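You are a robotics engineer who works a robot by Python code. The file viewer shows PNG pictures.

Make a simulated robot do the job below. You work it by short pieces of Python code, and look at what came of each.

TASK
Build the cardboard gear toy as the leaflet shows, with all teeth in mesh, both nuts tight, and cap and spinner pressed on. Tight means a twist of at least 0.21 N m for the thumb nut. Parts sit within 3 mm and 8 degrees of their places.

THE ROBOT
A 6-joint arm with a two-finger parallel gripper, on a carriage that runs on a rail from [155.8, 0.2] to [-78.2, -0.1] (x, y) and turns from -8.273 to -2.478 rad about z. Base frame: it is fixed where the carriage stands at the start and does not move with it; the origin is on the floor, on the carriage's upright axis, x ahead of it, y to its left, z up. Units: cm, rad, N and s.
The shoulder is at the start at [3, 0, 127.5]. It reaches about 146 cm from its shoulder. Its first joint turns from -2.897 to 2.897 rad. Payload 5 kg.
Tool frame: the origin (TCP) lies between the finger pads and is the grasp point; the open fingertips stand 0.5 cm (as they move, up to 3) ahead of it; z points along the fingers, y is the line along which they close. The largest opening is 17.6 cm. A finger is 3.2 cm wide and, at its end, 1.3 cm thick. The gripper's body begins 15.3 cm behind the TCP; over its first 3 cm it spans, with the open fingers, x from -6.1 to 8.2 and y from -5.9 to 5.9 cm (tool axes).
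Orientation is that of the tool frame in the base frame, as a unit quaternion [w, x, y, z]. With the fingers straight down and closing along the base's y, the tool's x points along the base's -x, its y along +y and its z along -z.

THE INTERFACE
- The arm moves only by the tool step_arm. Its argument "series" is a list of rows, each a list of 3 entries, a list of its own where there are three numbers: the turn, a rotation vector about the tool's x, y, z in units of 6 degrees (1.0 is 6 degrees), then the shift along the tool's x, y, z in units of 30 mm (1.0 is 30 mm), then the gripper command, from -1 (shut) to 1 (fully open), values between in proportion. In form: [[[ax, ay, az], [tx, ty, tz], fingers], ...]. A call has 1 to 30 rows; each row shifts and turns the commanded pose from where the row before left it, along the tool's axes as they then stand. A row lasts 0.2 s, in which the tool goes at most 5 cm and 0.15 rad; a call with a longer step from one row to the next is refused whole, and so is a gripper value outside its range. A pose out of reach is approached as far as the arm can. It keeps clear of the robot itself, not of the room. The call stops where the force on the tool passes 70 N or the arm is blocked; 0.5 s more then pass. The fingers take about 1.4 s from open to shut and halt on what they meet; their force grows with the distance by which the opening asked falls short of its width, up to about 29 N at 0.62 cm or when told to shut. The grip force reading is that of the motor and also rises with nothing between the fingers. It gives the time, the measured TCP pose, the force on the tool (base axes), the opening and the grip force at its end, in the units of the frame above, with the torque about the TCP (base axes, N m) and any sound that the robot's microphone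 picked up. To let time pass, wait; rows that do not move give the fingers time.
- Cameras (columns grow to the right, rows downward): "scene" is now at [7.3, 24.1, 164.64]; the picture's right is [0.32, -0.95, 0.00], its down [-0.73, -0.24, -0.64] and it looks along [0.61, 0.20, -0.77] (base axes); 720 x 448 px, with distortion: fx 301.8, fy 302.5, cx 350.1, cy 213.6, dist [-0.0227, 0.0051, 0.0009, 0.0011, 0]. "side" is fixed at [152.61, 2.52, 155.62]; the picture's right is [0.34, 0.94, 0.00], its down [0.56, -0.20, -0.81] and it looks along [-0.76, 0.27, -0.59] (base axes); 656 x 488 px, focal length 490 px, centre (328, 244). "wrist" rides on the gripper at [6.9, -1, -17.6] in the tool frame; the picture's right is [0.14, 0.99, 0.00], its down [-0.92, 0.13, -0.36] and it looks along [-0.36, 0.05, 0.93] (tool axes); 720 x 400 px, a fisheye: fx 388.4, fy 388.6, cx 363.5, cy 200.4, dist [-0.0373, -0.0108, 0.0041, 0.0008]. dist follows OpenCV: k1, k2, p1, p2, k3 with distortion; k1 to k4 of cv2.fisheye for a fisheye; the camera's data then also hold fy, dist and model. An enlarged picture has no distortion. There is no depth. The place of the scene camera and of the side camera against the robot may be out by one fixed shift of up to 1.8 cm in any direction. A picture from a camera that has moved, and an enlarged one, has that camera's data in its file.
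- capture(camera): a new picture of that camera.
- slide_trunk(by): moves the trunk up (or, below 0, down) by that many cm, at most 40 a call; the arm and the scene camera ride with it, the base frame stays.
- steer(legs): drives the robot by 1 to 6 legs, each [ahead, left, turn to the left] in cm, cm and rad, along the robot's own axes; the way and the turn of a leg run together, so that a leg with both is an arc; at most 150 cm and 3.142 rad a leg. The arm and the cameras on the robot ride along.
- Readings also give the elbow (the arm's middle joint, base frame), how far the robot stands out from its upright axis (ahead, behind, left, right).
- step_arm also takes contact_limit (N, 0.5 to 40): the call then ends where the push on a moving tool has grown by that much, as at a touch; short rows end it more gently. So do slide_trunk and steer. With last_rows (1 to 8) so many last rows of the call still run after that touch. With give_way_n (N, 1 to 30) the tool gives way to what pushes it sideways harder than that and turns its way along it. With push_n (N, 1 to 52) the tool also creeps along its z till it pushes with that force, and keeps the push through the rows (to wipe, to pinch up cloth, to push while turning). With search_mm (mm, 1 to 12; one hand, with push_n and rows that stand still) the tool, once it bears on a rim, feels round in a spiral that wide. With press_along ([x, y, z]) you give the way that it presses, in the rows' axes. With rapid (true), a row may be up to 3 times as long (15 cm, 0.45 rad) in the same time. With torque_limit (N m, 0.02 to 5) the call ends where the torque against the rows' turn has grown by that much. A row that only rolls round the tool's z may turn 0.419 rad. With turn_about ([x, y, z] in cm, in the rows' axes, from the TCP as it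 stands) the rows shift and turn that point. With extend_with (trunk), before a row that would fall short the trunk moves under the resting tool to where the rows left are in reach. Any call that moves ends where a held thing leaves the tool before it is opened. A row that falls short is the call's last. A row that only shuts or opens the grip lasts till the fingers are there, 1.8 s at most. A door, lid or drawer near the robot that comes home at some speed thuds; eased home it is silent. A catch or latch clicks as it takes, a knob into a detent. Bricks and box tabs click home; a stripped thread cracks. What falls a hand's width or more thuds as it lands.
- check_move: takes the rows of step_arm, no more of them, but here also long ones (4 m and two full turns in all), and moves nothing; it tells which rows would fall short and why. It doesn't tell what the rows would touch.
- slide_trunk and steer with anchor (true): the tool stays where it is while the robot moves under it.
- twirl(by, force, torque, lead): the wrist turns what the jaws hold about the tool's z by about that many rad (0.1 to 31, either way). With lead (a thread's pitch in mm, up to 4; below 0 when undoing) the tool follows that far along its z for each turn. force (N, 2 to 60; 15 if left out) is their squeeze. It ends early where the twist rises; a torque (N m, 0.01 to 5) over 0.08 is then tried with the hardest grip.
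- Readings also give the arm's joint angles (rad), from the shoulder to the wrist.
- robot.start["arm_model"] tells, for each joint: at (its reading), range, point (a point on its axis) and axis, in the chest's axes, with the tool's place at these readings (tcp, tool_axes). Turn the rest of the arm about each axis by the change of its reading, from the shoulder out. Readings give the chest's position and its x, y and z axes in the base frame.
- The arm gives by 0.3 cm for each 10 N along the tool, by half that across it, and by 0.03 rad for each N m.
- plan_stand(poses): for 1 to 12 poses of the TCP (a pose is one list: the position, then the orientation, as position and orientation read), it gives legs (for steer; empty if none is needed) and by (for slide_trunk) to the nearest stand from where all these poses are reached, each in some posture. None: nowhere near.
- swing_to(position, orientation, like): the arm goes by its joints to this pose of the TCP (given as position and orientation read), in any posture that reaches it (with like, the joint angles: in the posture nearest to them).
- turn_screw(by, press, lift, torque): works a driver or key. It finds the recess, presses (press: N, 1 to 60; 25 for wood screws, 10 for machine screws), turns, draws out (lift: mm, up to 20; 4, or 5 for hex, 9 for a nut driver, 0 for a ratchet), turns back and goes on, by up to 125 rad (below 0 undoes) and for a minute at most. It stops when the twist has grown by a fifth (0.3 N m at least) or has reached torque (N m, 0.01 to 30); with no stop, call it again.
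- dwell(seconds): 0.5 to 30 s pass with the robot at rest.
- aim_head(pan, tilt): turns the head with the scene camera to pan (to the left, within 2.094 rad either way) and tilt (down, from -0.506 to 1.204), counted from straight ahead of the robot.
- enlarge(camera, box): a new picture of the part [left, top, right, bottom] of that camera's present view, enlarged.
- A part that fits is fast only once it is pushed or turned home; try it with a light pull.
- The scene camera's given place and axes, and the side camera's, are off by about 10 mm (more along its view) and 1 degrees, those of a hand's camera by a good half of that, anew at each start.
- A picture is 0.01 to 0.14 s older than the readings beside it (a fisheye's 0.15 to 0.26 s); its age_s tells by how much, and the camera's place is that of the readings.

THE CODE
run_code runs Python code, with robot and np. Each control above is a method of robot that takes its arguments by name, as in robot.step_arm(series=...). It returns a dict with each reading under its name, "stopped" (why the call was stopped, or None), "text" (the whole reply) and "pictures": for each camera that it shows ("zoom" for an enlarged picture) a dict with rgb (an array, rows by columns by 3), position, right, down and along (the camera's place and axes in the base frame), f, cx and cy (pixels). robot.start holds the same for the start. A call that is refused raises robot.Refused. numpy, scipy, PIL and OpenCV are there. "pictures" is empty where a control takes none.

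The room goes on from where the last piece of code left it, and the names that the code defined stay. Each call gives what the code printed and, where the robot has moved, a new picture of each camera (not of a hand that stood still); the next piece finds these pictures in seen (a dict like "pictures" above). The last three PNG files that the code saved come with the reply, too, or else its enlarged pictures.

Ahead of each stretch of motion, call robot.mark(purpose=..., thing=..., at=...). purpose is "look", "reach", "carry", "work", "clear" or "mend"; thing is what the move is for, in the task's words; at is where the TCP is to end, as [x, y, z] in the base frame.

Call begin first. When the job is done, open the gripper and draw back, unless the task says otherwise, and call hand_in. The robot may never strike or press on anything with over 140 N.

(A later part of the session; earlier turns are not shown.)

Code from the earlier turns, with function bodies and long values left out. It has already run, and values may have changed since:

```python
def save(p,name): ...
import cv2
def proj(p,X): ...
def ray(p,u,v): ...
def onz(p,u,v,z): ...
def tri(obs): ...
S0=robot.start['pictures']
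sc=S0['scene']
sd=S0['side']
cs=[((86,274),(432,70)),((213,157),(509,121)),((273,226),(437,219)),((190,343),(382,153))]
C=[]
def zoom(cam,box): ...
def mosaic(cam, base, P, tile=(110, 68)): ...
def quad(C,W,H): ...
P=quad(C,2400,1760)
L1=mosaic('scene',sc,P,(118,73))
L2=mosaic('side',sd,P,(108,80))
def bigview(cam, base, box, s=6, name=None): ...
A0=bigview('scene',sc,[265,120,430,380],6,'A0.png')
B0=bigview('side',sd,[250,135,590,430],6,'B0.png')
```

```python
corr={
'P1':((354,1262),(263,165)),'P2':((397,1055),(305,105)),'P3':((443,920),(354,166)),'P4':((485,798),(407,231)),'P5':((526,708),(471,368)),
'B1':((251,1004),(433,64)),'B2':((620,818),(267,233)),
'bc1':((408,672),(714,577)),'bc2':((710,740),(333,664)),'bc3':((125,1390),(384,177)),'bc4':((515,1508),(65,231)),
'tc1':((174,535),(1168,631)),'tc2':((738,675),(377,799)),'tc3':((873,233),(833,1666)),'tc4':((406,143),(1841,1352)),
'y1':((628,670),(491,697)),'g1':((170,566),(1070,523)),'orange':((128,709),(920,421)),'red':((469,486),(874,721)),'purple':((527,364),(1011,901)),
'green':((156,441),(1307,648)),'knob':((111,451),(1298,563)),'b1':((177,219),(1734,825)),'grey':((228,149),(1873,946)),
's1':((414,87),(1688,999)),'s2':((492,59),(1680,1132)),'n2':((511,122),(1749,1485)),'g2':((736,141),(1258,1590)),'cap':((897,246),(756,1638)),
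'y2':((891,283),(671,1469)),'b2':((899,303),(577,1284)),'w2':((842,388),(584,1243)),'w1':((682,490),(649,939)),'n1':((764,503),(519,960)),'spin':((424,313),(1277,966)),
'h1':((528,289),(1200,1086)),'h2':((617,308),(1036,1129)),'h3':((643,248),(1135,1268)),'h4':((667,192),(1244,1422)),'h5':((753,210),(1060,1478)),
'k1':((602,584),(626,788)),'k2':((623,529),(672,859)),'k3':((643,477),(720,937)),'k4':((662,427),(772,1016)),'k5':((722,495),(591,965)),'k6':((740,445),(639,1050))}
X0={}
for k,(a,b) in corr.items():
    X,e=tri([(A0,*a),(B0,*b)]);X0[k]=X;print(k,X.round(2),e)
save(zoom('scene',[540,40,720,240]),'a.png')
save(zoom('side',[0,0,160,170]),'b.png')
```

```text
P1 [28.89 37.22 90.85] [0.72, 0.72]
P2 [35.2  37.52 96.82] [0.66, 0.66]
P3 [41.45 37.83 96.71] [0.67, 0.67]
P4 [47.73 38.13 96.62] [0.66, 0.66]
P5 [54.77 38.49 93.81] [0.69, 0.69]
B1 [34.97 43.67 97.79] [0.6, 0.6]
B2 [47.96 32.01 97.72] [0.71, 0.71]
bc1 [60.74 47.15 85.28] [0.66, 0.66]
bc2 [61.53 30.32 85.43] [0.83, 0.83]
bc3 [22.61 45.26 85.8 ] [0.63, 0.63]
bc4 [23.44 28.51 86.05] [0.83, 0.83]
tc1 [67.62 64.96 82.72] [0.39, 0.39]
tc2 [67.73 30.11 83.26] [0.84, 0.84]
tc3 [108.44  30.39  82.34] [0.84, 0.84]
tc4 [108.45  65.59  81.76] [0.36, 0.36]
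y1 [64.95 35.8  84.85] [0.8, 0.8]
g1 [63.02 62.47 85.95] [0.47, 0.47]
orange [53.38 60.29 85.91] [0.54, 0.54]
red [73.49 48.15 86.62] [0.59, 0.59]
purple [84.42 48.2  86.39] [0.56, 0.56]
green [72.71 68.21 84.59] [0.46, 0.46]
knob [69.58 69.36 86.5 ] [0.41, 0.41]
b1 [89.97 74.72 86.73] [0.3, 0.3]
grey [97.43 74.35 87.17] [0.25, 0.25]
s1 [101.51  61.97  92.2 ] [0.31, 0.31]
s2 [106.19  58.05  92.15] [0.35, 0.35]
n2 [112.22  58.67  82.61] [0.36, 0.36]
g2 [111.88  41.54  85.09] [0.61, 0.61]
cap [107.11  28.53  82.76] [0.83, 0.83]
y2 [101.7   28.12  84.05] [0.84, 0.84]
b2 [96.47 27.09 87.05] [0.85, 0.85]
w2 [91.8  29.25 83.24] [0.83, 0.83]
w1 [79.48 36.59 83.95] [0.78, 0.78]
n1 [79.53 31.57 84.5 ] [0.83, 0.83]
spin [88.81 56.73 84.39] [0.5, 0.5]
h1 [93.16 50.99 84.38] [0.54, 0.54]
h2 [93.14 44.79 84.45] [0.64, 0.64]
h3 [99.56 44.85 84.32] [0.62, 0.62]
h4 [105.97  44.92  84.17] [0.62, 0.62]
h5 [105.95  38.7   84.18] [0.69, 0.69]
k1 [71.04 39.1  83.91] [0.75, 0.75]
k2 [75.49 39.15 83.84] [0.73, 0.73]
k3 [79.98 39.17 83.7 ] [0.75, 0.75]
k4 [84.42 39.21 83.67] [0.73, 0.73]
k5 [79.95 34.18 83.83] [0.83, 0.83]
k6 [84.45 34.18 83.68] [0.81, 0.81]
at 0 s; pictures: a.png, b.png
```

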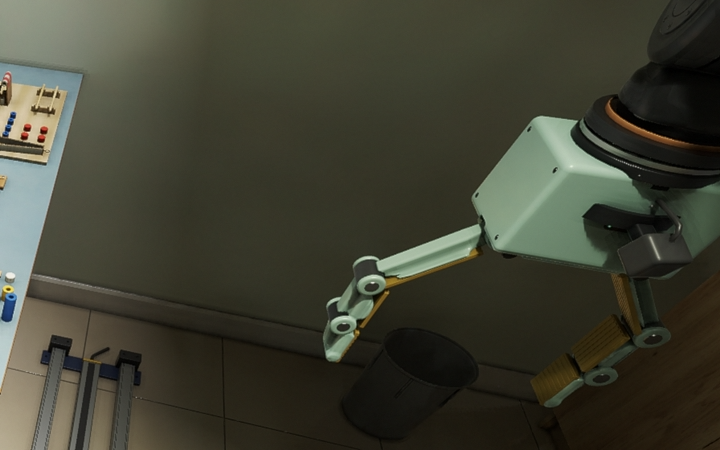

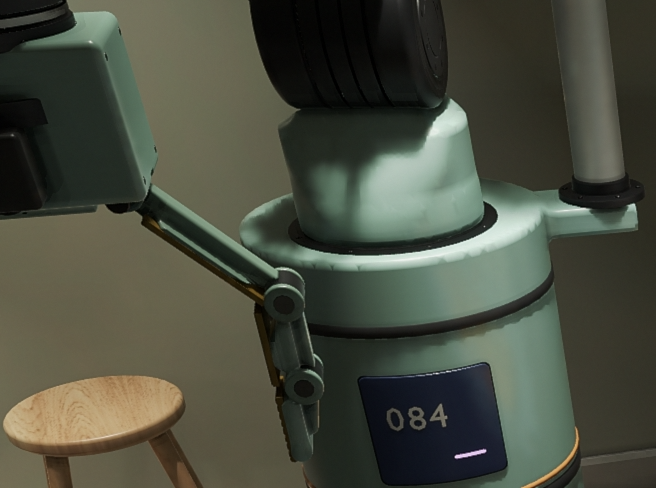

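```python
import time
from scipy.spatial.transform import Rotation as Rot, Slerp
from scipy.optimize import minimize, least_squares
from scipy import ndimage as ndi
SZ={'scene':(720,448),'side':(656,488),'wrist':(720,400)}
def zoom_at(cam,base,X,rad_cm=2.0,maxz=6):
    uv=proj(base,X); W,H=SZ[cam]
    d=np.linalg.norm(X-base['position']); rp=rad_cm/d*base['f']*1.15
    h=max(H/maxz,2*rp); w=h*W/H
    if not(0<=uv[0]<W and 0<=uv[1]<H): return None
    w=min(w,W);h=min(h,H)
    l=min(max(uv[0]-w/2,0),W-w);t=min(max(uv[1]-h/2,0),H-h)
    return zoom(cam,[l,t,l+w,t+h])
def basis(n):
    n=np.asarray(n,float);n=n/np.linalg.norm(n)
    a=np.array([1.,0,0]);a=a-n*(a@n);a/=np.linalg.norm(a);return a,np.cross(n,a),n
def patch(p,X,half,N=200,n=(0,0,1)):
    a,b,n=basis(n)
    s=(np.arange(N)-(N-1)/2)/(N/2)*half
    P=X+s[None,:,None]*a-s[:,None,None]*b
    q=proj(p,P).astype(np.float32)
    return cv2.remap(p['rgb'],q[...,0],q[...,1],cv2.INTER_CUBIC)
def fit_circle(p,X,r,search=0.3,rtol=0.1,n=(0,0,1),arc=None,N=200):
    half=r*(1+rtol)+search+0.15; im=patch(p,X,half,N,n); k=N/2/half
    g=cv2.GaussianBlur(np.sqrt(im.astype(np.float32)+8),(0,0),1.3)
    gx=cv2.Sobel(g,cv2.CV_32F,1,0);gy=cv2.Sobel(g,cv2.CV_32F,0,1)
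    th=np.linspace(0,2*np.pi,90,endpoint=False) if arc is None else np.asarray(arc)
    c,s=np.cos(th).astype(np.float32),np.sin(th).astype(np.float32); c0=(N-1)/2
    def score(q):
        q=np.atleast_2d(q).astype(np.float32)
        u=c0+k*(q[:,0:1]+q[:,2:3]*c);v=c0-k*(q[:,1:2]+q[:,2:3]*s)
        u=u.astype(np.float32);v=v.astype(np.float32)
        a=cv2.remap(gx,u,v,cv2.INTER_LINEAR);b=cv2.remap(gy,u,v,cv2.INTER_LINEAR)
        rad=np.linalg.norm(a*c[None,:,None]-b*s[None,:,None],axis=2)
        return np.sqrt(rad).mean(1)
    st=max(1.5/k,search/14)
    gs=np.arange(-search,search+1e-6,st);rs=np.linspace(r*(1-rtol),r*(1+rtol),7) if rtol>0 else [r]
    G=np.array(np.meshgrid(gs,gs,rs)).reshape(3,-1).T
    sc_=score(G);q=G[sc_.argmax()]
    for it in range(4):
        st/=2; o=np.arange(-2,3)*st
        G=q+np.array(np.meshgrid(o,o,o if rtol>0 else [0])).reshape(3,-1).T
        G=G[(G[:,2]>=r*(1-rtol)-1e-9)&(G[:,2]<=r*(1+rtol)+1e-9)]
        sc_=score(G);q=G[sc_.argmax()]
    a,b,n=basis(n);Xc=X+q[0]*a+q[1]*b
    vis=im.copy()
    for t in np.linspace(0,2*np.pi,24,endpoint=False):
        cv2.circle(vis,(int(round(c0+k*(q[0]+q[2]*np.cos(t)))),int(round(c0-k*(q[1]+q[2]*np.sin(t))))),1,(255,0,255),-1)
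    return Xc,float(q[2]),float(sc_.max()),vis
def sheet(items,cols=7,name='sheet.png'):
    ims=[]
    for lab,im in items:
        im=im.copy();cv2.putText(im,lab,(3,14),cv2.FONT_HERSHEY_SIMPLEX,0.5,(0,0,0),3);cv2.putText(im,lab,(3,14),cv2.FONT_HERSHEY_SIMPLEX,0.5,(255,255,255),1);ims.append(im)
    cols=min(cols,len(ims))
    while len(ims)%cols: ims.append(np.zeros_like(ims[0]))
    save(np.vstack([np.hstack(ims[i:i+cols]) for i in range(0,len(ims),cols)]),name)
RAD={**{k:0.3 for k in['P1','P2','P3','P4','P5']},'B1':0.38,'B2':0.38,**{k:0.98 for k in['y1','y2','g1','g2','b1','b2','w1','s1','s2','orange','red','purple']},'n1':1.5,'n2':1.5,'spin':2.8,'cap':0.85,**{k:0.48 for k in['h1','h2','h3','h4','h5']}}
for nm,V,i in(('A',A0,0),('B',B0,1)):
    items=[]
    for k,r in RAD.items():
        X=onz(V,*corr[k][i],X0[k][2])
        Xc,rr,s,vis=fit_circle(V,X,r,0.2,0.2 if r<0.6 else 0.1,N=150)
        items.append((f'{k} {rr:.2f}',vis))
    sheet(items,7,f'sheet{nm}.png')
z=zoom('wrist',[600,0,720,200]);print({k:v for k,v in z.items() if k!='rgb'});save(z,'a.png')
```

```text
{'position': array([ 59.43, -16.95, 133.58]), 'right': array([-1.375e-01,  9.905e-01,  5.000e-04]), 'down': array([0.9233, 0.128 , 0.3623]), 'along': array([ 0.3588,  0.0502, -0.9321]), 'f': 684.6, 'cx': -487.4, 'cy': 699.5, 'age_s': 0.202}
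at 0 s; pictures: sheetA.png, sheetB.png, a.png
```

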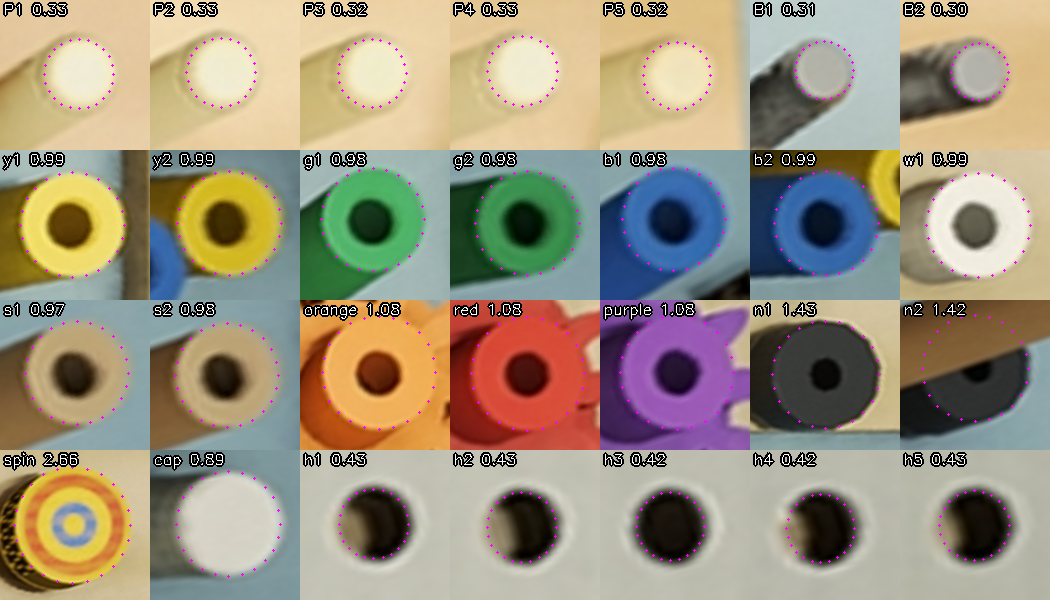

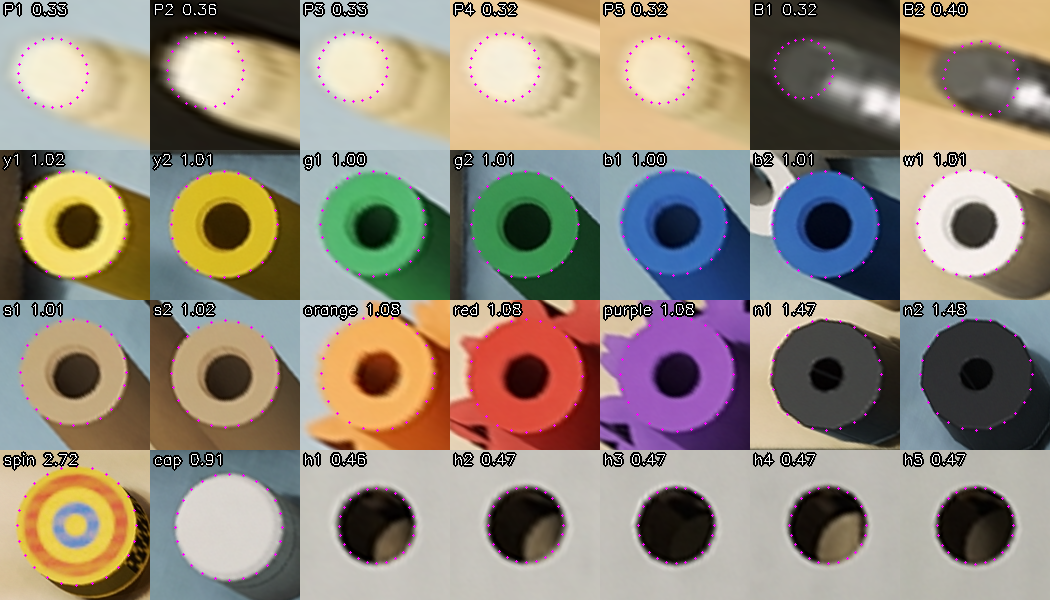

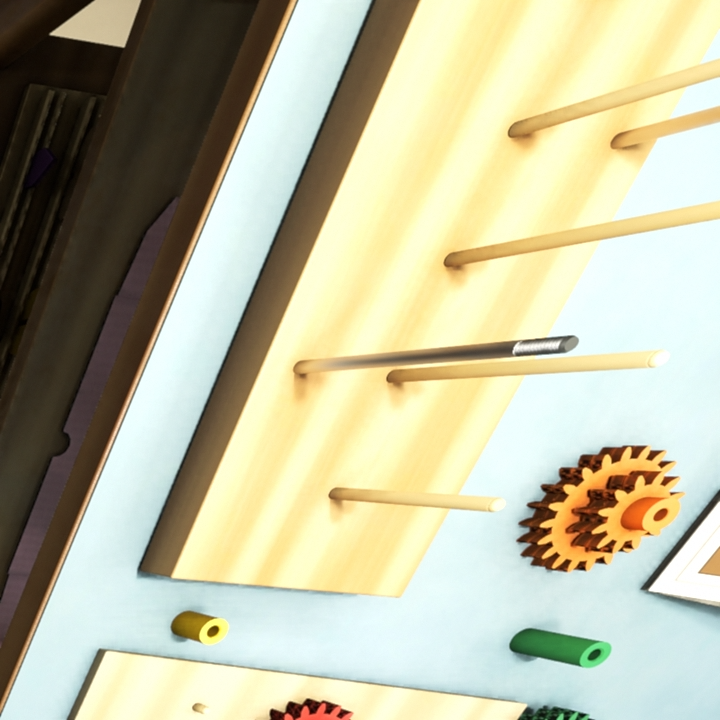

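```python
for k in['orange','red','purple']:RAD[k]=1.1
RAD.update(n1=1.47,n2=1.47,spin=2.7,cap=0.9,B1=0.31,B2=0.31)
for k in['y1','y2','g1','g2','b1','b2','w1','s1','s2']:RAD[k]=1.0
for k in['h1','h2','h3','h4','h5']:RAD[k]=0.46
for k in['P1','P2','P3','P4','P5']:RAD[k]=0.32
VIEWS={};OBS=[]
def Rof(p): return np.stack([p['right'],p['down'],p['along']],1)
def orth(R):
    U,_,Vt=np.linalg.svd(R);return U@Vt
def addview(name,cam,p): VIEWS[name]=dict(cam=cam,pos=np.array(p['position'],float),R=orth(Rof(p)))
def addobs(view,feat,p,uv,sig=1.0):
    d=np.array([(uv[0]-p['cx'])/p['f'],(uv[1]-p['cy'])/p['f'],1.]);d/=np.linalg.norm(d)
    OBS[:]=[o for o in OBS if not(o[0]==view and o[1]==feat)]
    OBS.append((view,feat,d,sig))
CAL={c:np.zeros(6) for c in SZ}
def cal(p,cam,dv=None):
    q=dict(p);R=orth(Rof(p));c=CAL[cam]
    q['position']=np.array(p['position'])+R@c[3:];R=R@Rot.from_rotvec(c[:3]).as_matrix()
    if dv is not None:
        q['position']=q['position']+dv[3:];R=Rot.from_rotvec(dv[:3]).as_matrix()@R
    q['right'],q['down'],q['along']=R.T
    return q
addview('A0','scene',A0);addview('B0','side',B0)
for nm,V,i in(('A0',A0,0),('B0',B0,1)):
    for k in corr:
        if k in RAD and not(k=='n2' and i==0) and not (i==1 and k[0] in 'PB'):
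            X=onz(V,*corr[k][i],X0[k][2]);Xc,rr,s,vis=fit_circle(V,X,RAD[k],0.2,0.08,N=150)
            addobs(nm,k,V,proj(V,Xc),1.0)
        else: addobs(nm,k,V,corr[k][i],3.0)
PT={k:v.copy() for k,v in X0.items()}
DV={}
LEVEL=[['P2','P3','P4'],['B1','B2'],['bc1','bc2','bc3','bc4'],['tc1','tc2','tc3','tc4'],['h1','h2','h3','h4','h5'],['k1','k2','k3','k4','k5','k6'],['g1','g2'],['b1','b2'],['y1','y2'],['s1','s2'],['red','purple']]
from scipy.sparse import lil_matrix
def BA(verbose=True,vs=(0.0015,0.06)):
    feats=sorted({o[1] for o in OBS});views=sorted(VIEWS);cams=list(SZ)
    fi={k:i for i,k in enumerate(feats)};vi={k:i for i,k in enumerate(views)}
    x0=np.concatenate([np.concatenate([CAL[c] for c in cams]),np.concatenate([DV.get(v,np.zeros(6)) for v in views]),np.concatenate([PT[f] for f in feats])])
    ov=np.array([vi[o[0]] for o in OBS]);of=np.array([fi[o[1]] for o in OBS]);od=np.array([o[2] for o in OBS])
    osg=np.array([o[3]*{'scene':3e-4,'side':2.5e-4,'wrist':5e-4}[VIEWS[o[0]]['cam']] for o in OBS])
    e1=np.cross(od,[0,1,0]);e1/=np.linalg.norm(e1,axis=1)[:,None];e2=np.cross(od,e1)
    vc=np.array([cams.index(VIEWS[v]['cam']) for v in views]);VR=np.array([VIEWS[v]['R'] for v in views]);VP=np.array([VIEWS[v]['pos'] for v in views])
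    vsig=np.array([{'scene':[5e-4]*3+[0.05]*3,'side':[1e-5]*3+[1e-3]*3,'wrist':[vs[0]]*3+[vs[1]]*3}[VIEWS[v]['cam']] for v in views])
    csig=np.array([[0.015]*3+[1.3]*3,[0.015]*3+[1.3]*3,[0.008]*3+[0.45]*3])
    def res(x,ret=False):
        c=x[:18].reshape(3,6);dv=x[18:18+6*len(views)].reshape(-1,6);P=x[18+6*len(views):].reshape(-1,3)
        R=Rot.from_rotvec(dv[:,:3]).as_matrix()@VR@Rot.from_rotvec(c[vc,:3]).as_matrix()
        pos=VP+np.einsum('nij,nj->ni',VR,c[vc,3:])+dv[:,3:]
        d=np.einsum('nji,nj->ni',R[ov],P[of]-pos[ov]);L=np.linalg.norm(d,axis=1);d/=L[:,None]
        r=np.stack([(d*e1).sum(1),(d*e2).sum(1)],1)
        if ret: return r*L[:,None],r/osg[:,None]
        r=r/osg[:,None]; m=np.linalg.norm(r,axis=1,keepdims=True); r=r/(1+(m/3)**2)**0.25
        lv=[]
        for g in LEVEL:
            zz=np.array([P[fi[k],2] for k in g if k in fi]);lv.append((zz-zz.mean())/0.03)
        return np.concatenate([r.ravel(),(c/csig).ravel(),(dv/vsig).ravel(),np.concatenate(lv),1e-3*(x-x0)[18+6*len(views):]])
    s=least_squares(res,x0,x_scale='jac',method='trf',max_nfev=40)
    x=s.x
    for i,c in enumerate(cams):CAL[c]=x[6*i:6*i+6]
    for v,i in vi.items():DV[v]=x[18+6*i:24+6*i]
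    for f,i in fi.items():PT[f]=x[18+6*len(views)+3*i:][:3]
    r,rn=res(x,True)
    if verbose:
        sd_=np.sqrt(np.diag(np.linalg.inv(s.jac.T@s.jac)))
        for i,c in enumerate(cams):print(c,np.degrees(CAL[c][:3]).round(2),CAL[c][3:].round(2),'+-',np.degrees(sd_[6*i:6*i+3]).round(2),sd_[6*i+3:6*i+6].round(2))
        for v,i in vi.items():print(v,(ov==i).sum(),'rms mm',(10*np.sqrt((r[ov==i]**2).sum(1).mean())).round(2),'dv',np.degrees(DV[v][:3]).round(2),DV[v][3:].round(2))
        print('outliers',[(OBS[i][0],OBS[i][1],round(10*float(np.linalg.norm(r[i])),1)) for i in np.where(np.linalg.norm(rn,axis=1)>4)[0]])
BA()
W0=S0['wrist'];addview('W0','wrist',W0)
def observe(view,cam,base,feats,search=0.25,name='sheet.png',rtol=0.06):
    items=[];dv=DV.get(view)
    if view not in VIEWS:addview(view,cam,base)
    for k in feats:
        z=zoom_at(cam,cal(base,cam,dv),PT[k],RAD[k]+search+0.4)
        if z is None: continue
        zc=cal(z,cam,dv)
        Xc,rr,s,vis=fit_circle(zc,PT[k],RAD[k],search,rtol,N=150)
        addobs(view,k,z,proj(zc,Xc),2.0 if k[0] in 'PB' else 1.0);items.append((f'{k} {rr:.2f}',vis))
    if name: sheet(items,7,name)
    return items
it=observe('W0','wrist',W0,['y1','g1','orange','red','purple','w1','n1','spin','s1','s2','b1','g2','y2','b2','cap'],search=1.2)
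```

```text
scene [0.77 0.25 0.35] [ 0.43 -0.28 -0.59] +- [0.13 0.31 0.36] [1.14 1.12 1.1 ]
side [ 0.28  0.58 -0.65] [0.44 0.42 0.49] +- [0.08 0.38 0.29] [1.1  1.1  1.15]
wrist [-0. -0.  0.] [-0. -0. -0.] +- [0.46 0.46 0.46] [0.45 0.45 0.45]
A0 46 rms mm 0.41 dv [ 0. -0. -0.] [-0. -0.  0.]
B0 46 rms mm 0.26 dv [ 0. -0. -0.] [ 0.  0. -0.]
outliers []
at 0 s; pictures: sheet.png
```

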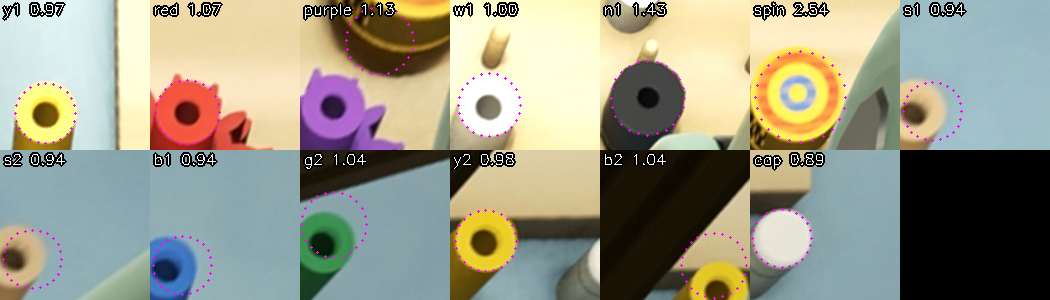

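```python
def drop(view,feats): OBS[:]=[o for o in OBS if not(o[0]==view and o[1] in feats)]
drop('W0',['purple','spin','s1','s2','b1','g2','b2'])
BA()
it=observe('W0','wrist',W0,['y1','g1','orange','red','purple','w1','n1','spin','s1','s2','b1','g2','y2','cap','P5','B2'],search=0.35)
BA()
for k in PT: print(k,PT[k].round(2))
```

```text
scene [ 0.75 -0.03  0.02] [ 0.97  0.55 -0.84] +- [0.12 0.23 0.27] [0.79 0.59 0.71]
side [ 0.28  0.25 -0.91] [0.7  0.8  0.69] +- [0.08 0.29 0.21] [0.79 0.64 0.94]
wrist [ 0.08 -0.11  0.41] [ 0.06  0.09 -0.06] +- [0.23 0.26 0.32] [0.41 0.41 0.41]
A0 46 rms mm 0.42 dv [ 0. -0.  0.] [-0. -0.  0.]
B0 46 rms mm 0.26 dv [ 0. -0.  0.] [ 0.  0. -0.]
W0 6 rms mm 0.08 dv [ 0.    0.   -0.01] [0. 0. 0.]
outliers []
scene [ 0.73 -0.05 -0.01] [ 1.07  0.4  -0.85] +- [0.12 0.23 0.26] [0.76 0.53 0.71]
side [ 0.28  0.23 -0.94] [0.74 0.76 0.62] +- [0.08 0.28 0.2 ] [0.78 0.61 0.94]
wrist [-0.03 -0.1   0.43] [ 0.06  0.06 -0.05] +- [0.15 0.19 0.31] [0.41 0.41 0.41]
A0 46 rms mm 0.43 dv [ 0. -0.  0.] [-0. -0.  0.]
B0 46 rms mm 0.26 dv [ 0. -0.  0.] [ 0.  0. -0.]
W0 12 rms mm 0.15 dv [ 0.   -0.   -0.02] [0. 0. 0.]
outliers []
P1 [29.75 37.2  90.67]
P2 [36.08 37.47 96.62]
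P3 [42.45 37.79 96.61]
P4 [48.83 38.11 96.61]
P5 [55.98 38.45 93.99]
B1 [35.82 43.65 97.65]
B2 [49.13 31.93 97.65]
bc1 [61.94 47.16 85.71]
bc2 [62.8  30.35 85.71]
bc3 [23.36 45.26 85.71]
bc4 [24.23 28.49 85.71]
tc1 [68.72 64.89 83.59]
tc2 [69.04 30.17 83.6 ]
tc3 [109.65  30.4   83.6 ]
tc4 [109.43  65.18  83.59]
y1 [66.2  35.82 85.23]
g1 [64.07 62.48 86.63]
orange [54.49 60.32 86.43]
red [74.81 48.09 87.32]
purple [85.75 48.14 87.32]
green [73.8  68.09 85.53]
knob [70.65 69.25 87.38]
b1 [90.93 74.51 88.03]
grey [98.4  74.   88.63]
s1 [102.63  61.63  93.58]
s2 [107.32  57.67  93.59]
n2 [113.23  58.42  84.35]
g2 [113.04  41.37  86.64]
cap [108.45  28.54  84.05]
y2 [103.06  28.15  85.23]
b2 [97.9  27.11 88.01]
w2 [93.18 29.29 84.14]
w1 [80.83 36.58 84.73]
n1 [80.94 31.6  85.13]
spin [90.   56.6  85.43]
h1 [94.41 50.86 85.53]
h2 [94.44 44.68 85.53]
h3 [100.81  44.72  85.53]
h4 [107.18  44.74  85.54]
h5 [107.2   38.59  85.53]
k1 [72.35 39.11 84.48]
k2 [76.82 39.15 84.48]
k3 [81.33 39.15 84.47]
k4 [85.76 39.2  84.48]
k5 [81.31 34.2  84.48]
k6 [85.83 34.18 84.47]
at 0 s; pictures: sheet.png
```

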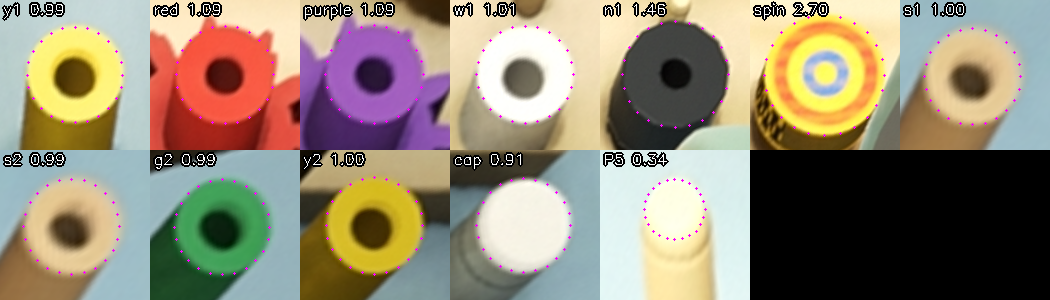

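```python
def Rz(psi_deg):
    a=np.radians(psi_deg);c,s=np.cos(a),np.sin(a)
    return np.array([[-c,-s,0],[-s,c,0],[0,0,-1.]]).T
def q2R(q): return Rot.from_quat([q[1],q[2],q[3],q[0]]).as_matrix()
def R2q(R):
    q=Rot.from_matrix(R).as_quat();return [q[3],q[0],q[1],q[2]]
def G(op): return float(np.clip(op/17.6*2-1,-1,1))
class St: pass
ST=St();ST.r=robot.start;ST.p=np.array(robot.start['position'],float);ST.R=q2R(robot.start['orientation']);ST.g=1.0
ST.p=np.array([66.45,-16.09,115.92]);ST.R=Rz(0)
LOG=[]
def yaw(R): return np.degrees(np.arctan2(-R[1,0],-R[0,0]))
def report(r,tag=''):
    ST.r=r;p=np.array(r['position']);R=q2R(r['orientation'])
    e=np.degrees(Rot.from_matrix(R@ST.R.T).as_rotvec())
    print(tag,'t',r['t'],'pos',p.round(2),'d',(p-ST.p).round(2),'dR',e.round(2),'yaw',round(yaw(R),1),'F',r['force'],'T',r['wrist_torque'],'op',r['opening'],'ff',r['finger_force'],'stop',r['stopped'])
    for l in r['text'].split('\n'):
        if ':' not in l or l.split(':')[0] not in('t','position','orientation','force','wrist_torque','opening','finger_force','joint angles','elbow','trunk travel left (down, up)','robot x, y, heading','stands out','chest position','chest axes','head pan, tilt'): print('   |',l)
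    LOG.append((tag,r['t'],p,R,ST.p.copy(),ST.R.copy()))
def sync(r=None):
    r=r or ST.r;ST.p=np.array(r['position'],float);ST.R=q2R(r['orientation'])
def torows(poses):
    rows=[];p,R=ST.p,ST.R
    for P,Q,g in poses:
        rows.append([[float(v) for v in Rot.from_matrix(R.T@Q).as_rotvec()/np.radians(6)],[float(v) for v in R.T@(P-p)/3],float(g)]);p,R=P,Q
    return rows
def plan(wps,R=None,g=None,vmax=4.5,wmax=0.14,blend=4.0,rot_span=(0,1),g_span=(0,0.7),acc=1.6,vend=0.0):
    pts=[ST.p]+[np.array(w,float) for w in wps]
    dense=[pts[0]]
    for i in range(1,len(pts)-1):
        a,b,c=pts[i-1],pts[i],pts[i+1];la,lc=np.linalg.norm(b-a),np.linalg.norm(c-b)
        ba=min(blend,la*(0.5 if i>1 else 0.6));bc=min(blend,lc*(0.5 if i<len(pts)-2 else 0.6))
        s=b+(a-b)/la*ba;e=b+(c-b)/lc*bc
        for t in np.linspace(0,1,12):dense.append((1-t)**2*s+2*t*(1-t)*b+t*t*e)
    dense.append(pts[-1]);dense=np.array(dense)
    L=np.concatenate([[0],np.cumsum(np.linalg.norm(np.diff(dense,axis=0),axis=1)+1e-9)])
    R=ST.R if R is None else R;g=ST.g if g is None else g
    w=Rot.from_matrix(ST.R.T@R).as_rotvec();ang=np.linalg.norm(w)
    for n in range(1,200):
        k=np.arange(n)+0.5
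        v=np.minimum(np.minimum(k,n-k)*acc/vmax+0.08,1.0);u=np.cumsum(v)/v.sum()
        fr=np.clip((u-rot_span[0])/(rot_span[1]-rot_span[0]),0,1)
        if (v/v.sum()*L[-1]).max()<=min(vmax,(v.max()*vmax)) and np.diff(np.r_[0,fr]).max()*ang<=wmax:break
    out=[]
    for i in range(n):
        P=np.array([np.interp(u[i]*L[-1],L,dense[:,j]) for j in range(3)])
        fg=np.clip((u[i]-g_span[0])/(g_span[1]-g_span[0]),0,1)
        out.append((P,ST.R@Rot.from_rotvec(w*fr[i]).as_matrix(),ST.g+(g-ST.g)*fg))
    return out
def run(poses,tag='',**kw):
    r=None
    m=int(np.ceil(len(poses)/30));n=int(np.ceil(len(poses)/m))
    for i in range(0,len(poses),n):
        ch=poses[i:i+n];r=robot.step_arm(series=torows(ch),**kw)
        ST.p,ST.R,ST.g=ch[-1][0].copy(),ch[-1][1].copy(),ch[-1][2]
        report(r,tag)
        if r['stopped']: sync(r);break
    return r
def go(wps,R=None,g=None,tag='',kw={},**pk): return run(plan(wps,R,g,**pk),tag,**kw)
def cap(cam): return robot.capture(camera=cam)['pictures'][cam]
robot.mark(purpose='reach',thing='green spacer',at=[64.1,62.5,87])
ps=plan([[65,24,112]],Rz(45),G(5.0));print(len(ps))
print(robot.check_move(series=torows(ps))['text'])
r=run(ps,'leg1');print(r['text']);print(r['pictures'].keys())
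```

```text
12
every row is in reach
leg1 t 2.9 pos [ 65.11  24.19 112.09] d [0.11 0.19 0.09] dR [-0.32 -0.13 -0.08] yaw 44.9 F [-0.4, -0.3, -0.1] T [0.01, -0.02, 0.04] op 4.94 ff 0.1 stop None
   | joints allow a turn about the tool's z of: [3.316, -2.618]
t: 2.9
position: [65.11, 24.19, 112.09]
orientation: [0.0, -0.382, 0.924, -0.003]
force: [-0.4, -0.3, -0.1]
wrist_torque: [0.01, -0.02, 0.04]
opening: 4.94
finger_force: 0.1
joint angles: [-0.375, 0.522, 0.0, 2.016, -0.01, 0.604, -0.4]
elbow: [36.7, 13.17, 181.36]
joints allow a turn about the tool's z of: [3.316, -2.618]
trunk travel left (down, up): [-24.2, 10.8]
robot x, y, heading: [-0.07, -0.06, -0.002]
stands out: [178.8, 101.3, 37.4, 24.7]
chest position: [-0.08, -0.04, 127.47]
chest axes: [[1.0, 0.0, 0.0001], [0.0, 1.0, 0.0002], [-0.0001, -0.0002, 1.0]]
head pan, tilt: [0.321, 0.874]
dict_keys([])
at 3 s; pictures: scene, wrist, side
```

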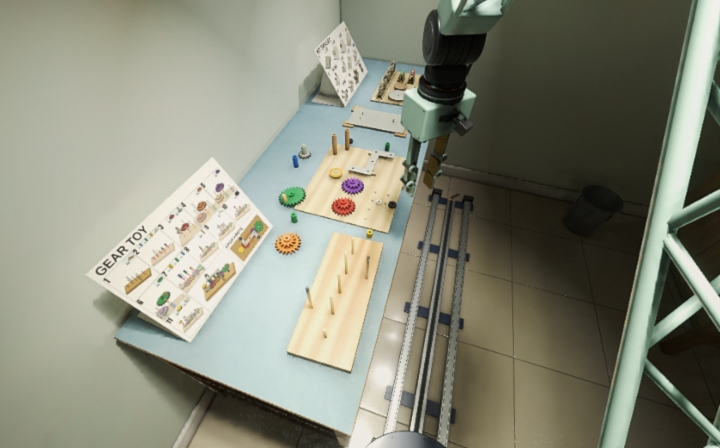

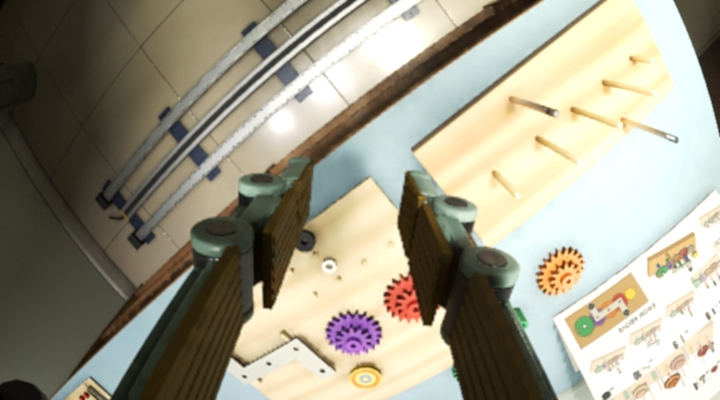

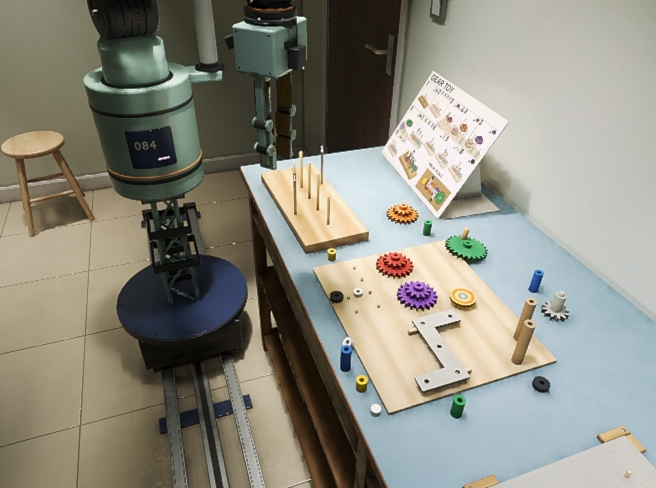

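```python
W1=cap('wrist')
it=observe('W1','wrist',W1,['P1','P2','P3','P4','P5','B1','B2','orange','purple','w1','spin','h1','h2','h3'],search=0.5)
sc1=cap('scene');sd1=cap('side')
za=zoom('scene',[370,120,488,200]);zb=zoom('side',[215,75,335,175]);zw=zoom('wrist',[250,120,490,260])
save(np.vstack([za['rgb'],zw['rgb']]),'a.png');save(zb,'b.png');print(za['rgb'].shape,zw['rgb'].shape,zb['rgb'].shape)
```

```text
(450, 720, 3) (720, 720, 3) (488, 656, 3)
at 3 s; pictures: sheet.png, a.png, b.png
```

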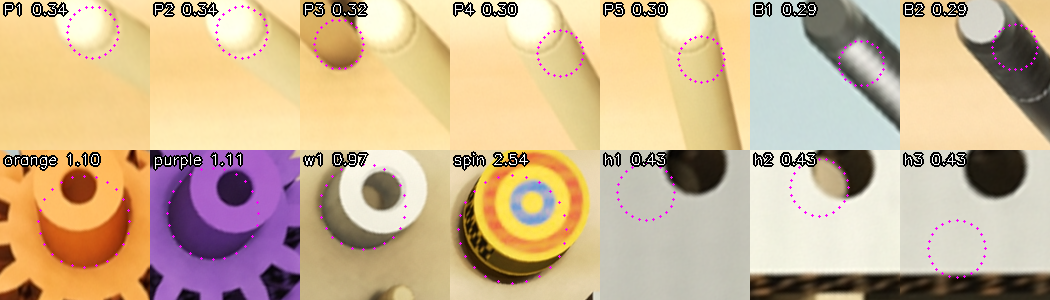

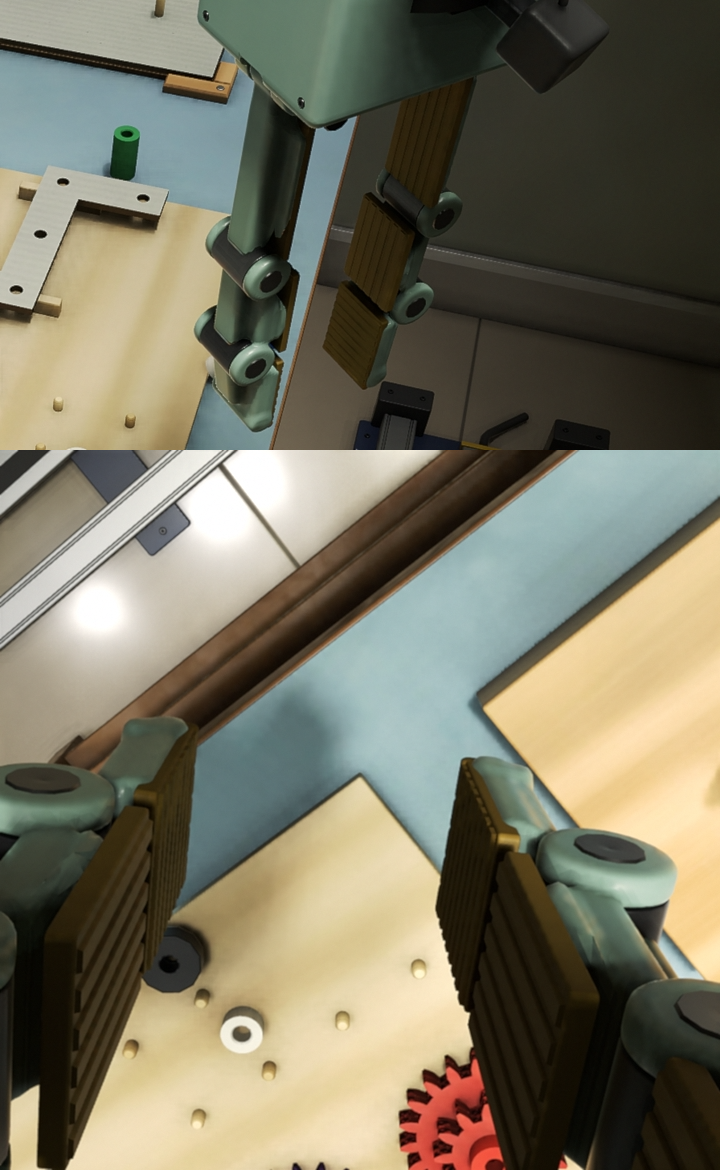

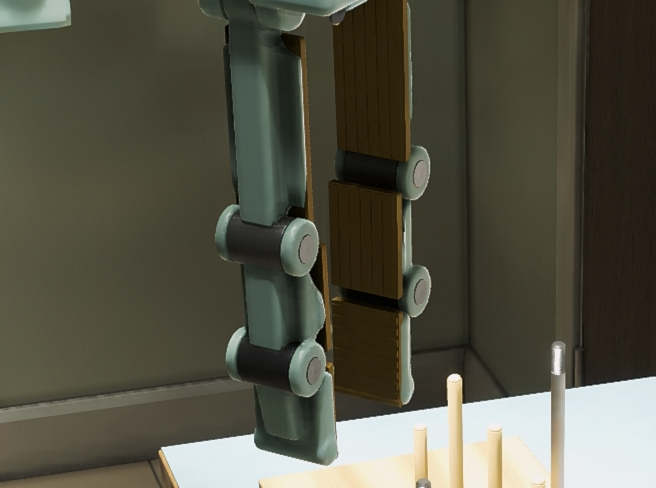

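```python
def observe(view,cam,base,feats,search=0.25,name='sheet.png',rtol=0.06,off=(0,0,0)):
    items=[];dv=DV.get(view)
    if view not in VIEWS:addview(view,cam,base)
    for k in feats:
        X=PT[k]+off
        z=zoom_at(cam,cal(base,cam,dv),X,RAD[k]+search+0.4)
        if z is None: continue
        zc=cal(z,cam,dv)
        Xc,rr,s,vis=fit_circle(zc,X,RAD[k],search,rtol,N=150)
        addobs(view,k,z,proj(zc,Xc),2.0 if k[0] in 'PB' else 1.0);items.append((f'{k} {rr:.2f}',vis))
    if name: sheet(items,7,name)
    return items
drop('W1',list(PT))
it=observe('W1','wrist',W1,['B2','orange','purple','w1','spin','h1','h2','h3'],search=0.25,off=(0.3,0.75,0))
BA()
it=observe('W1','wrist',W1,['P1','P2','P3','P4','P5','B1','B2','orange','purple','w1','spin','h1','h2','h3'],search=0.15)
BA()
```

```text
scene [ 0.67 -0.06  0.08] [ 0.33  0.49 -1.43] +- [0.11 0.2  0.22] [0.27 0.35 0.43]
side [ 0.26  0.35 -0.92] [1.01 0.73 0.32] +- [0.07 0.24 0.18] [0.69 0.56 0.83]
wrist [ 0.12 -0.06  0.5 ] [ 0.26 -0.17 -0.07] +- [0.12 0.15 0.26] [0.27 0.31 0.4 ]
A0 46 rms mm 0.44 dv [ 0. -0. -0.] [-0. -0.  0.]
B0 46 rms mm 0.3 dv [ 0. -0.  0.] [ 0.  0. -0.]
W0 12 rms mm 0.16 dv [ 0.06 -0.07  0.  ] [0.   0.01 0.02]
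W1 8 rms mm 0.11 dv [-0.09  0.02 -0.02] [-0.   -0.01 -0.02]
outliers []
scene [ 0.67 -0.05  0.08] [ 0.34  0.48 -1.4 ] +- [0.1  0.19 0.22] [0.26 0.35 0.42]
side [ 0.26  0.34 -0.91] [1.02 0.75 0.32] +- [0.07 0.23 0.18] [0.68 0.55 0.83]
wrist [ 0.12 -0.1   0.51] [ 0.28 -0.17 -0.07] +- [0.11 0.14 0.26] [0.27 0.31 0.4 ]
A0 46 rms mm 0.44 dv [ 0. -0. -0.] [-0. -0.  0.]
B0 46 rms mm 0.29 dv [ 0. -0.  0.] [ 0.  0. -0.]
W0 12 rms mm 0.18 dv [ 0.07 -0.08  0.01] [0.   0.01 0.02]
W1 14 rms mm 0.12 dv [-0.11  0.01 -0.02] [-0.   -0.01 -0.02]
outliers []
at 3 s; pictures: sheet.png
```

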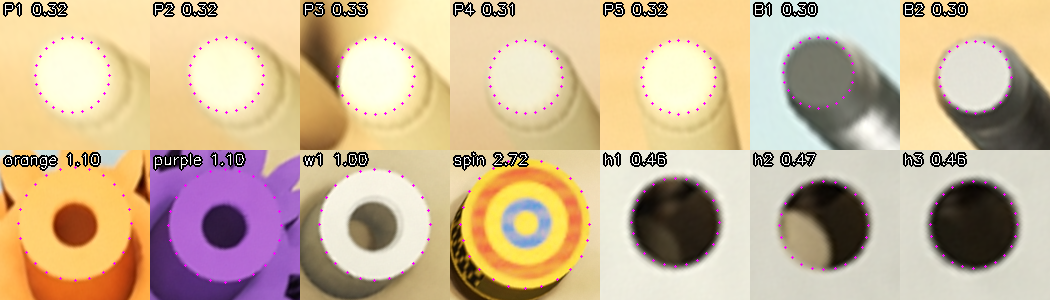

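```python
pW=np.array(ST.r['position']);RW=q2R(ST.r['orientation'])
zac=cal(za,'scene');zbc=cal(zb,'side');zwc=cal(zw,'wrist',DV['W1'])
for nm,obs in {'-y,+x':[(zac,366,387),(zwc,196,276)],'-y,-x':[(zac,323,345),(zwc,187,422),(zbc,338,458)],'+y,+x':[(zac,273,425),(zwc,463,309),(zbc,334,394)],'+y,-x':[(zwc,437,462),(zbc,401,406)],
  'knuckle-y+x':[(zac,415,305),(zwc,42,328)],'knuckle+y+x':[(zac,255,366),(zwc,609,397)],'knuckle+y-x':[(zbc,421,291)],'pad top -y+x':[(zac,390,318),(zwc,157,338)]}.items():
    if len(obs)>1:
        X,e=tri(obs);print(nm,(RW.T@(X-pW)).round(2),e)
for k in ['P1','P2','P3','P4','P5','B1','B2','g1','y1','w1','bc1','tc1']: print(k,PT[k].round(2))
print(W1['position'],RW.T@(W1['position']-pW),RW.T@Rof(W1))
```

```text
-y,+x [ 1.66 -2.54  2.1 ] [0.0, 0.0]
-y,-x [-1.63 -2.51  2.39] [0.15, 0.21, 0.12]
+y,+x [1.5  2.52 2.44] [0.05, 0.07, 0.09]
+y,-x [-1.71  2.59  2.35] [0.12, 0.12]
knuckle-y+x [ 1.75 -4.22 -2.3 ] [0.11, 0.11]
knuckle+y+x [ 1.67  4.27 -2.15] [0.11, 0.11]
pad top -y+x [ 1.93 -2.59 -2.4 ] [0.02, 0.02]
P1 [29.26 37.91 90.34]
P2 [35.66 38.17 96.34]
P3 [42.08 38.48 96.34]
P4 [48.51 38.79 96.34]
P5 [55.72 39.13 93.7 ]
B1 [35.4 44.4 97.4]
B2 [48.8  32.55 97.39]
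g1 [63.88 63.35 86.29]
y1 [65.99 36.47 84.88]
w1 [80.71 37.21 84.37]
bc1 [61.71 47.91 85.35]
tc1 [68.56 65.77 83.23]
[ 60.7   18.67 129.82] [  7.06112568  -0.89267049 -17.70917964] [[ 0.1373157  -0.92290132 -0.35965971]
 [ 0.9905505   0.12765607  0.05083866]
 [-0.00107841 -0.36323038  0.93171026]]
at 3 s; pictures: none, as the robot has not moved
```

```python
g1=PT['g1']
r=go([[g1[0],g1[1]-1,102],[g1[0],g1[1],92.5]],Rz(45),G(4.4),tag='hover g1',blend=8)
W2=cap('wrist')
it=observe('W2','wrist',W2,['g1','orange','P3','P4','P5','B1','B2','red','y1','w1'],search=0.3)
```

```text
hover g1 t 6.0 pos [63.9  63.17 92.62] d [ 0.02 -0.18  0.12] dR [0.   0.   0.03] yaw 45.0 F [0.6, 0.2, -0.4] T [0.0, -0.03, -0.01] op 4.38 ff 0.1 stop None
   | joints allow a turn about the tool's z of: [2.967, -2.967]
at 6 s; pictures: scene, wrist, side, sheet.png
```

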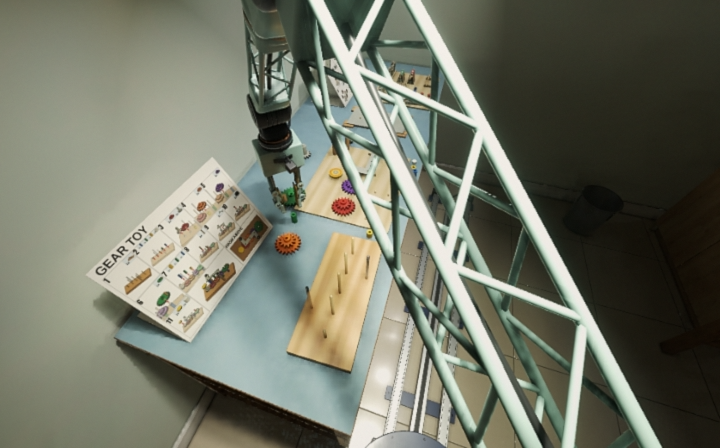

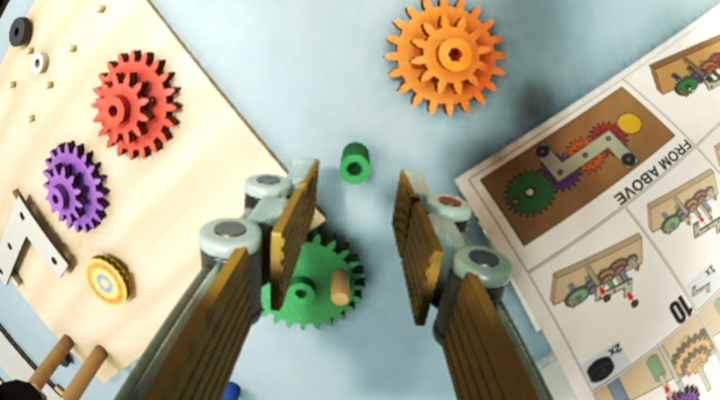

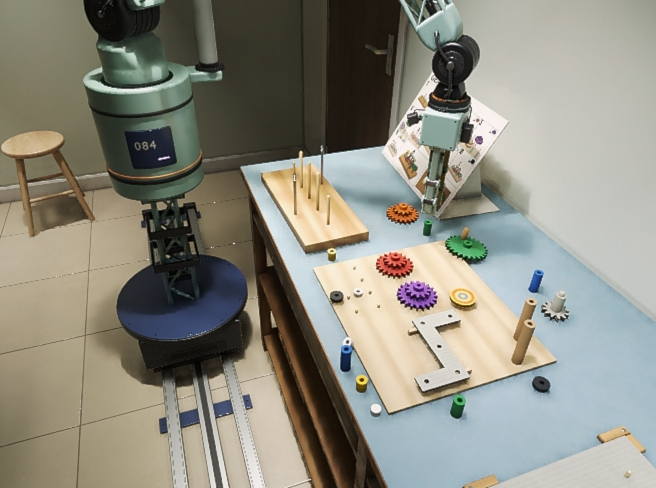

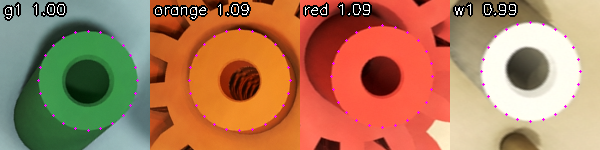

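```python
it=observe('W2','wrist',W2,['g1','orange','red','w1','purple','spin','s1','s2','n1','h1','h2'],search=0.2)
BA()
pW=np.array(ST.r['position']);RW=q2R(ST.r['orientation'])
print(RW.T@(W2['position']-pW),RW.T@Rof(W2))
for k in ['P1','P2','P3','P4','P5','B1','B2','g1','y1','w1','bc1','tc1']: print(k,PT[k].round(2))
c=cal(W2,'wrist',DV['W2']);print(c['position'],ST.p+ST.R@np.array([6.9,-1,-17.6]))
zw2=zoom('wrist',[280,120,440,220]);save(zw2,'a.png')
print(ST.r['text'])
```

```text
scene [0.7  0.14 0.23] [ 0.24  0.45 -1.12] +- [0.09 0.11 0.11] [0.19 0.32 0.34]
side [ 0.33  0.51 -0.79] [0.59 0.99 0.41] +- [0.06 0.13 0.1 ] [0.42 0.39 0.39]
wrist [ 0.24 -0.24  0.67] [ 0.23 -0.14 -0.11] +- [0.09 0.08 0.13] [0.2  0.24 0.39]
A0 46 rms mm 0.43 dv [ 0. -0. -0.] [-0. -0.  0.]
B0 46 rms mm 0.28 dv [ 0. -0.  0.] [ 0.  0. -0.]
W0 12 rms mm 0.24 dv [ 0.1  -0.14  0.02] [0.   0.01 0.03]
W1 14 rms mm 0.11 dv [-0.1  -0.02 -0.04] [ 0.01 -0.01 -0.04]
W2 10 rms mm 0.07 dv [-0.07  0.05 -0.  ] [-0.01  0.01  0.02]
outliers []
[  6.76033015  -0.78862939 -17.64      ] [[ 1.39307216e-01 -9.22626444e-01 -3.59659058e-01]
 [ 9.90230372e-01  1.30148130e-01  4.97445680e-02]
 [ 9.00000000e-04 -3.63000000e-01  9.31800000e-01]]
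P1 [29.47 37.88 90.38]
P2 [35.85 38.13 96.36]
P3 [42.25 38.4  96.35]
P4 [48.67 38.69 96.35]
P5 [55.88 38.99 93.71]
B1 [35.61 44.33 97.41]
B2 [48.94 32.47 97.41]
g1 [64.1  63.15 86.31]
y1 [66.13 36.3  84.9 ]
w1 [80.85 36.98 84.38]
bc1 [61.9  47.72 85.38]
tc1 [68.81 65.51 83.25]
[ 59.37977581  57.8342543  110.32742992] [ 59.70434993  57.75891632 110.1       ]
t: 6.0
position: [63.9, 63.17, 92.62]
orientation: [0.0, -0.383, 0.924, 0.0]
force: [0.6, 0.2, -0.4]
wrist_torque: [0.0, -0.03, -0.01]
opening: 4.38
finger_force: 0.1
joint angles: [-0.805, 0.965, 0.0, 1.532, 0.0, 0.646, 0.017]
elbow: [42.05, 40.16, 160.86]
joints allow a turn about the tool's z of: [2.967, -2.967]
trunk travel left (down, up): [-24.2, 10.8]
robot x, y, heading: [-0.07, -0.06, -0.002]
stands out: [178.8, 101.3, 70.5, 24.7]
chest position: [-0.07, -0.02, 127.47]
chest axes: [[1.0, 0.0, 0.0001], [0.0, 1.0, 0.0], [-0.0001, 0.0, 1.0]]
head pan, tilt: [0.321, 0.874]
at 6 s; pictures: sheet.png, a.png
```

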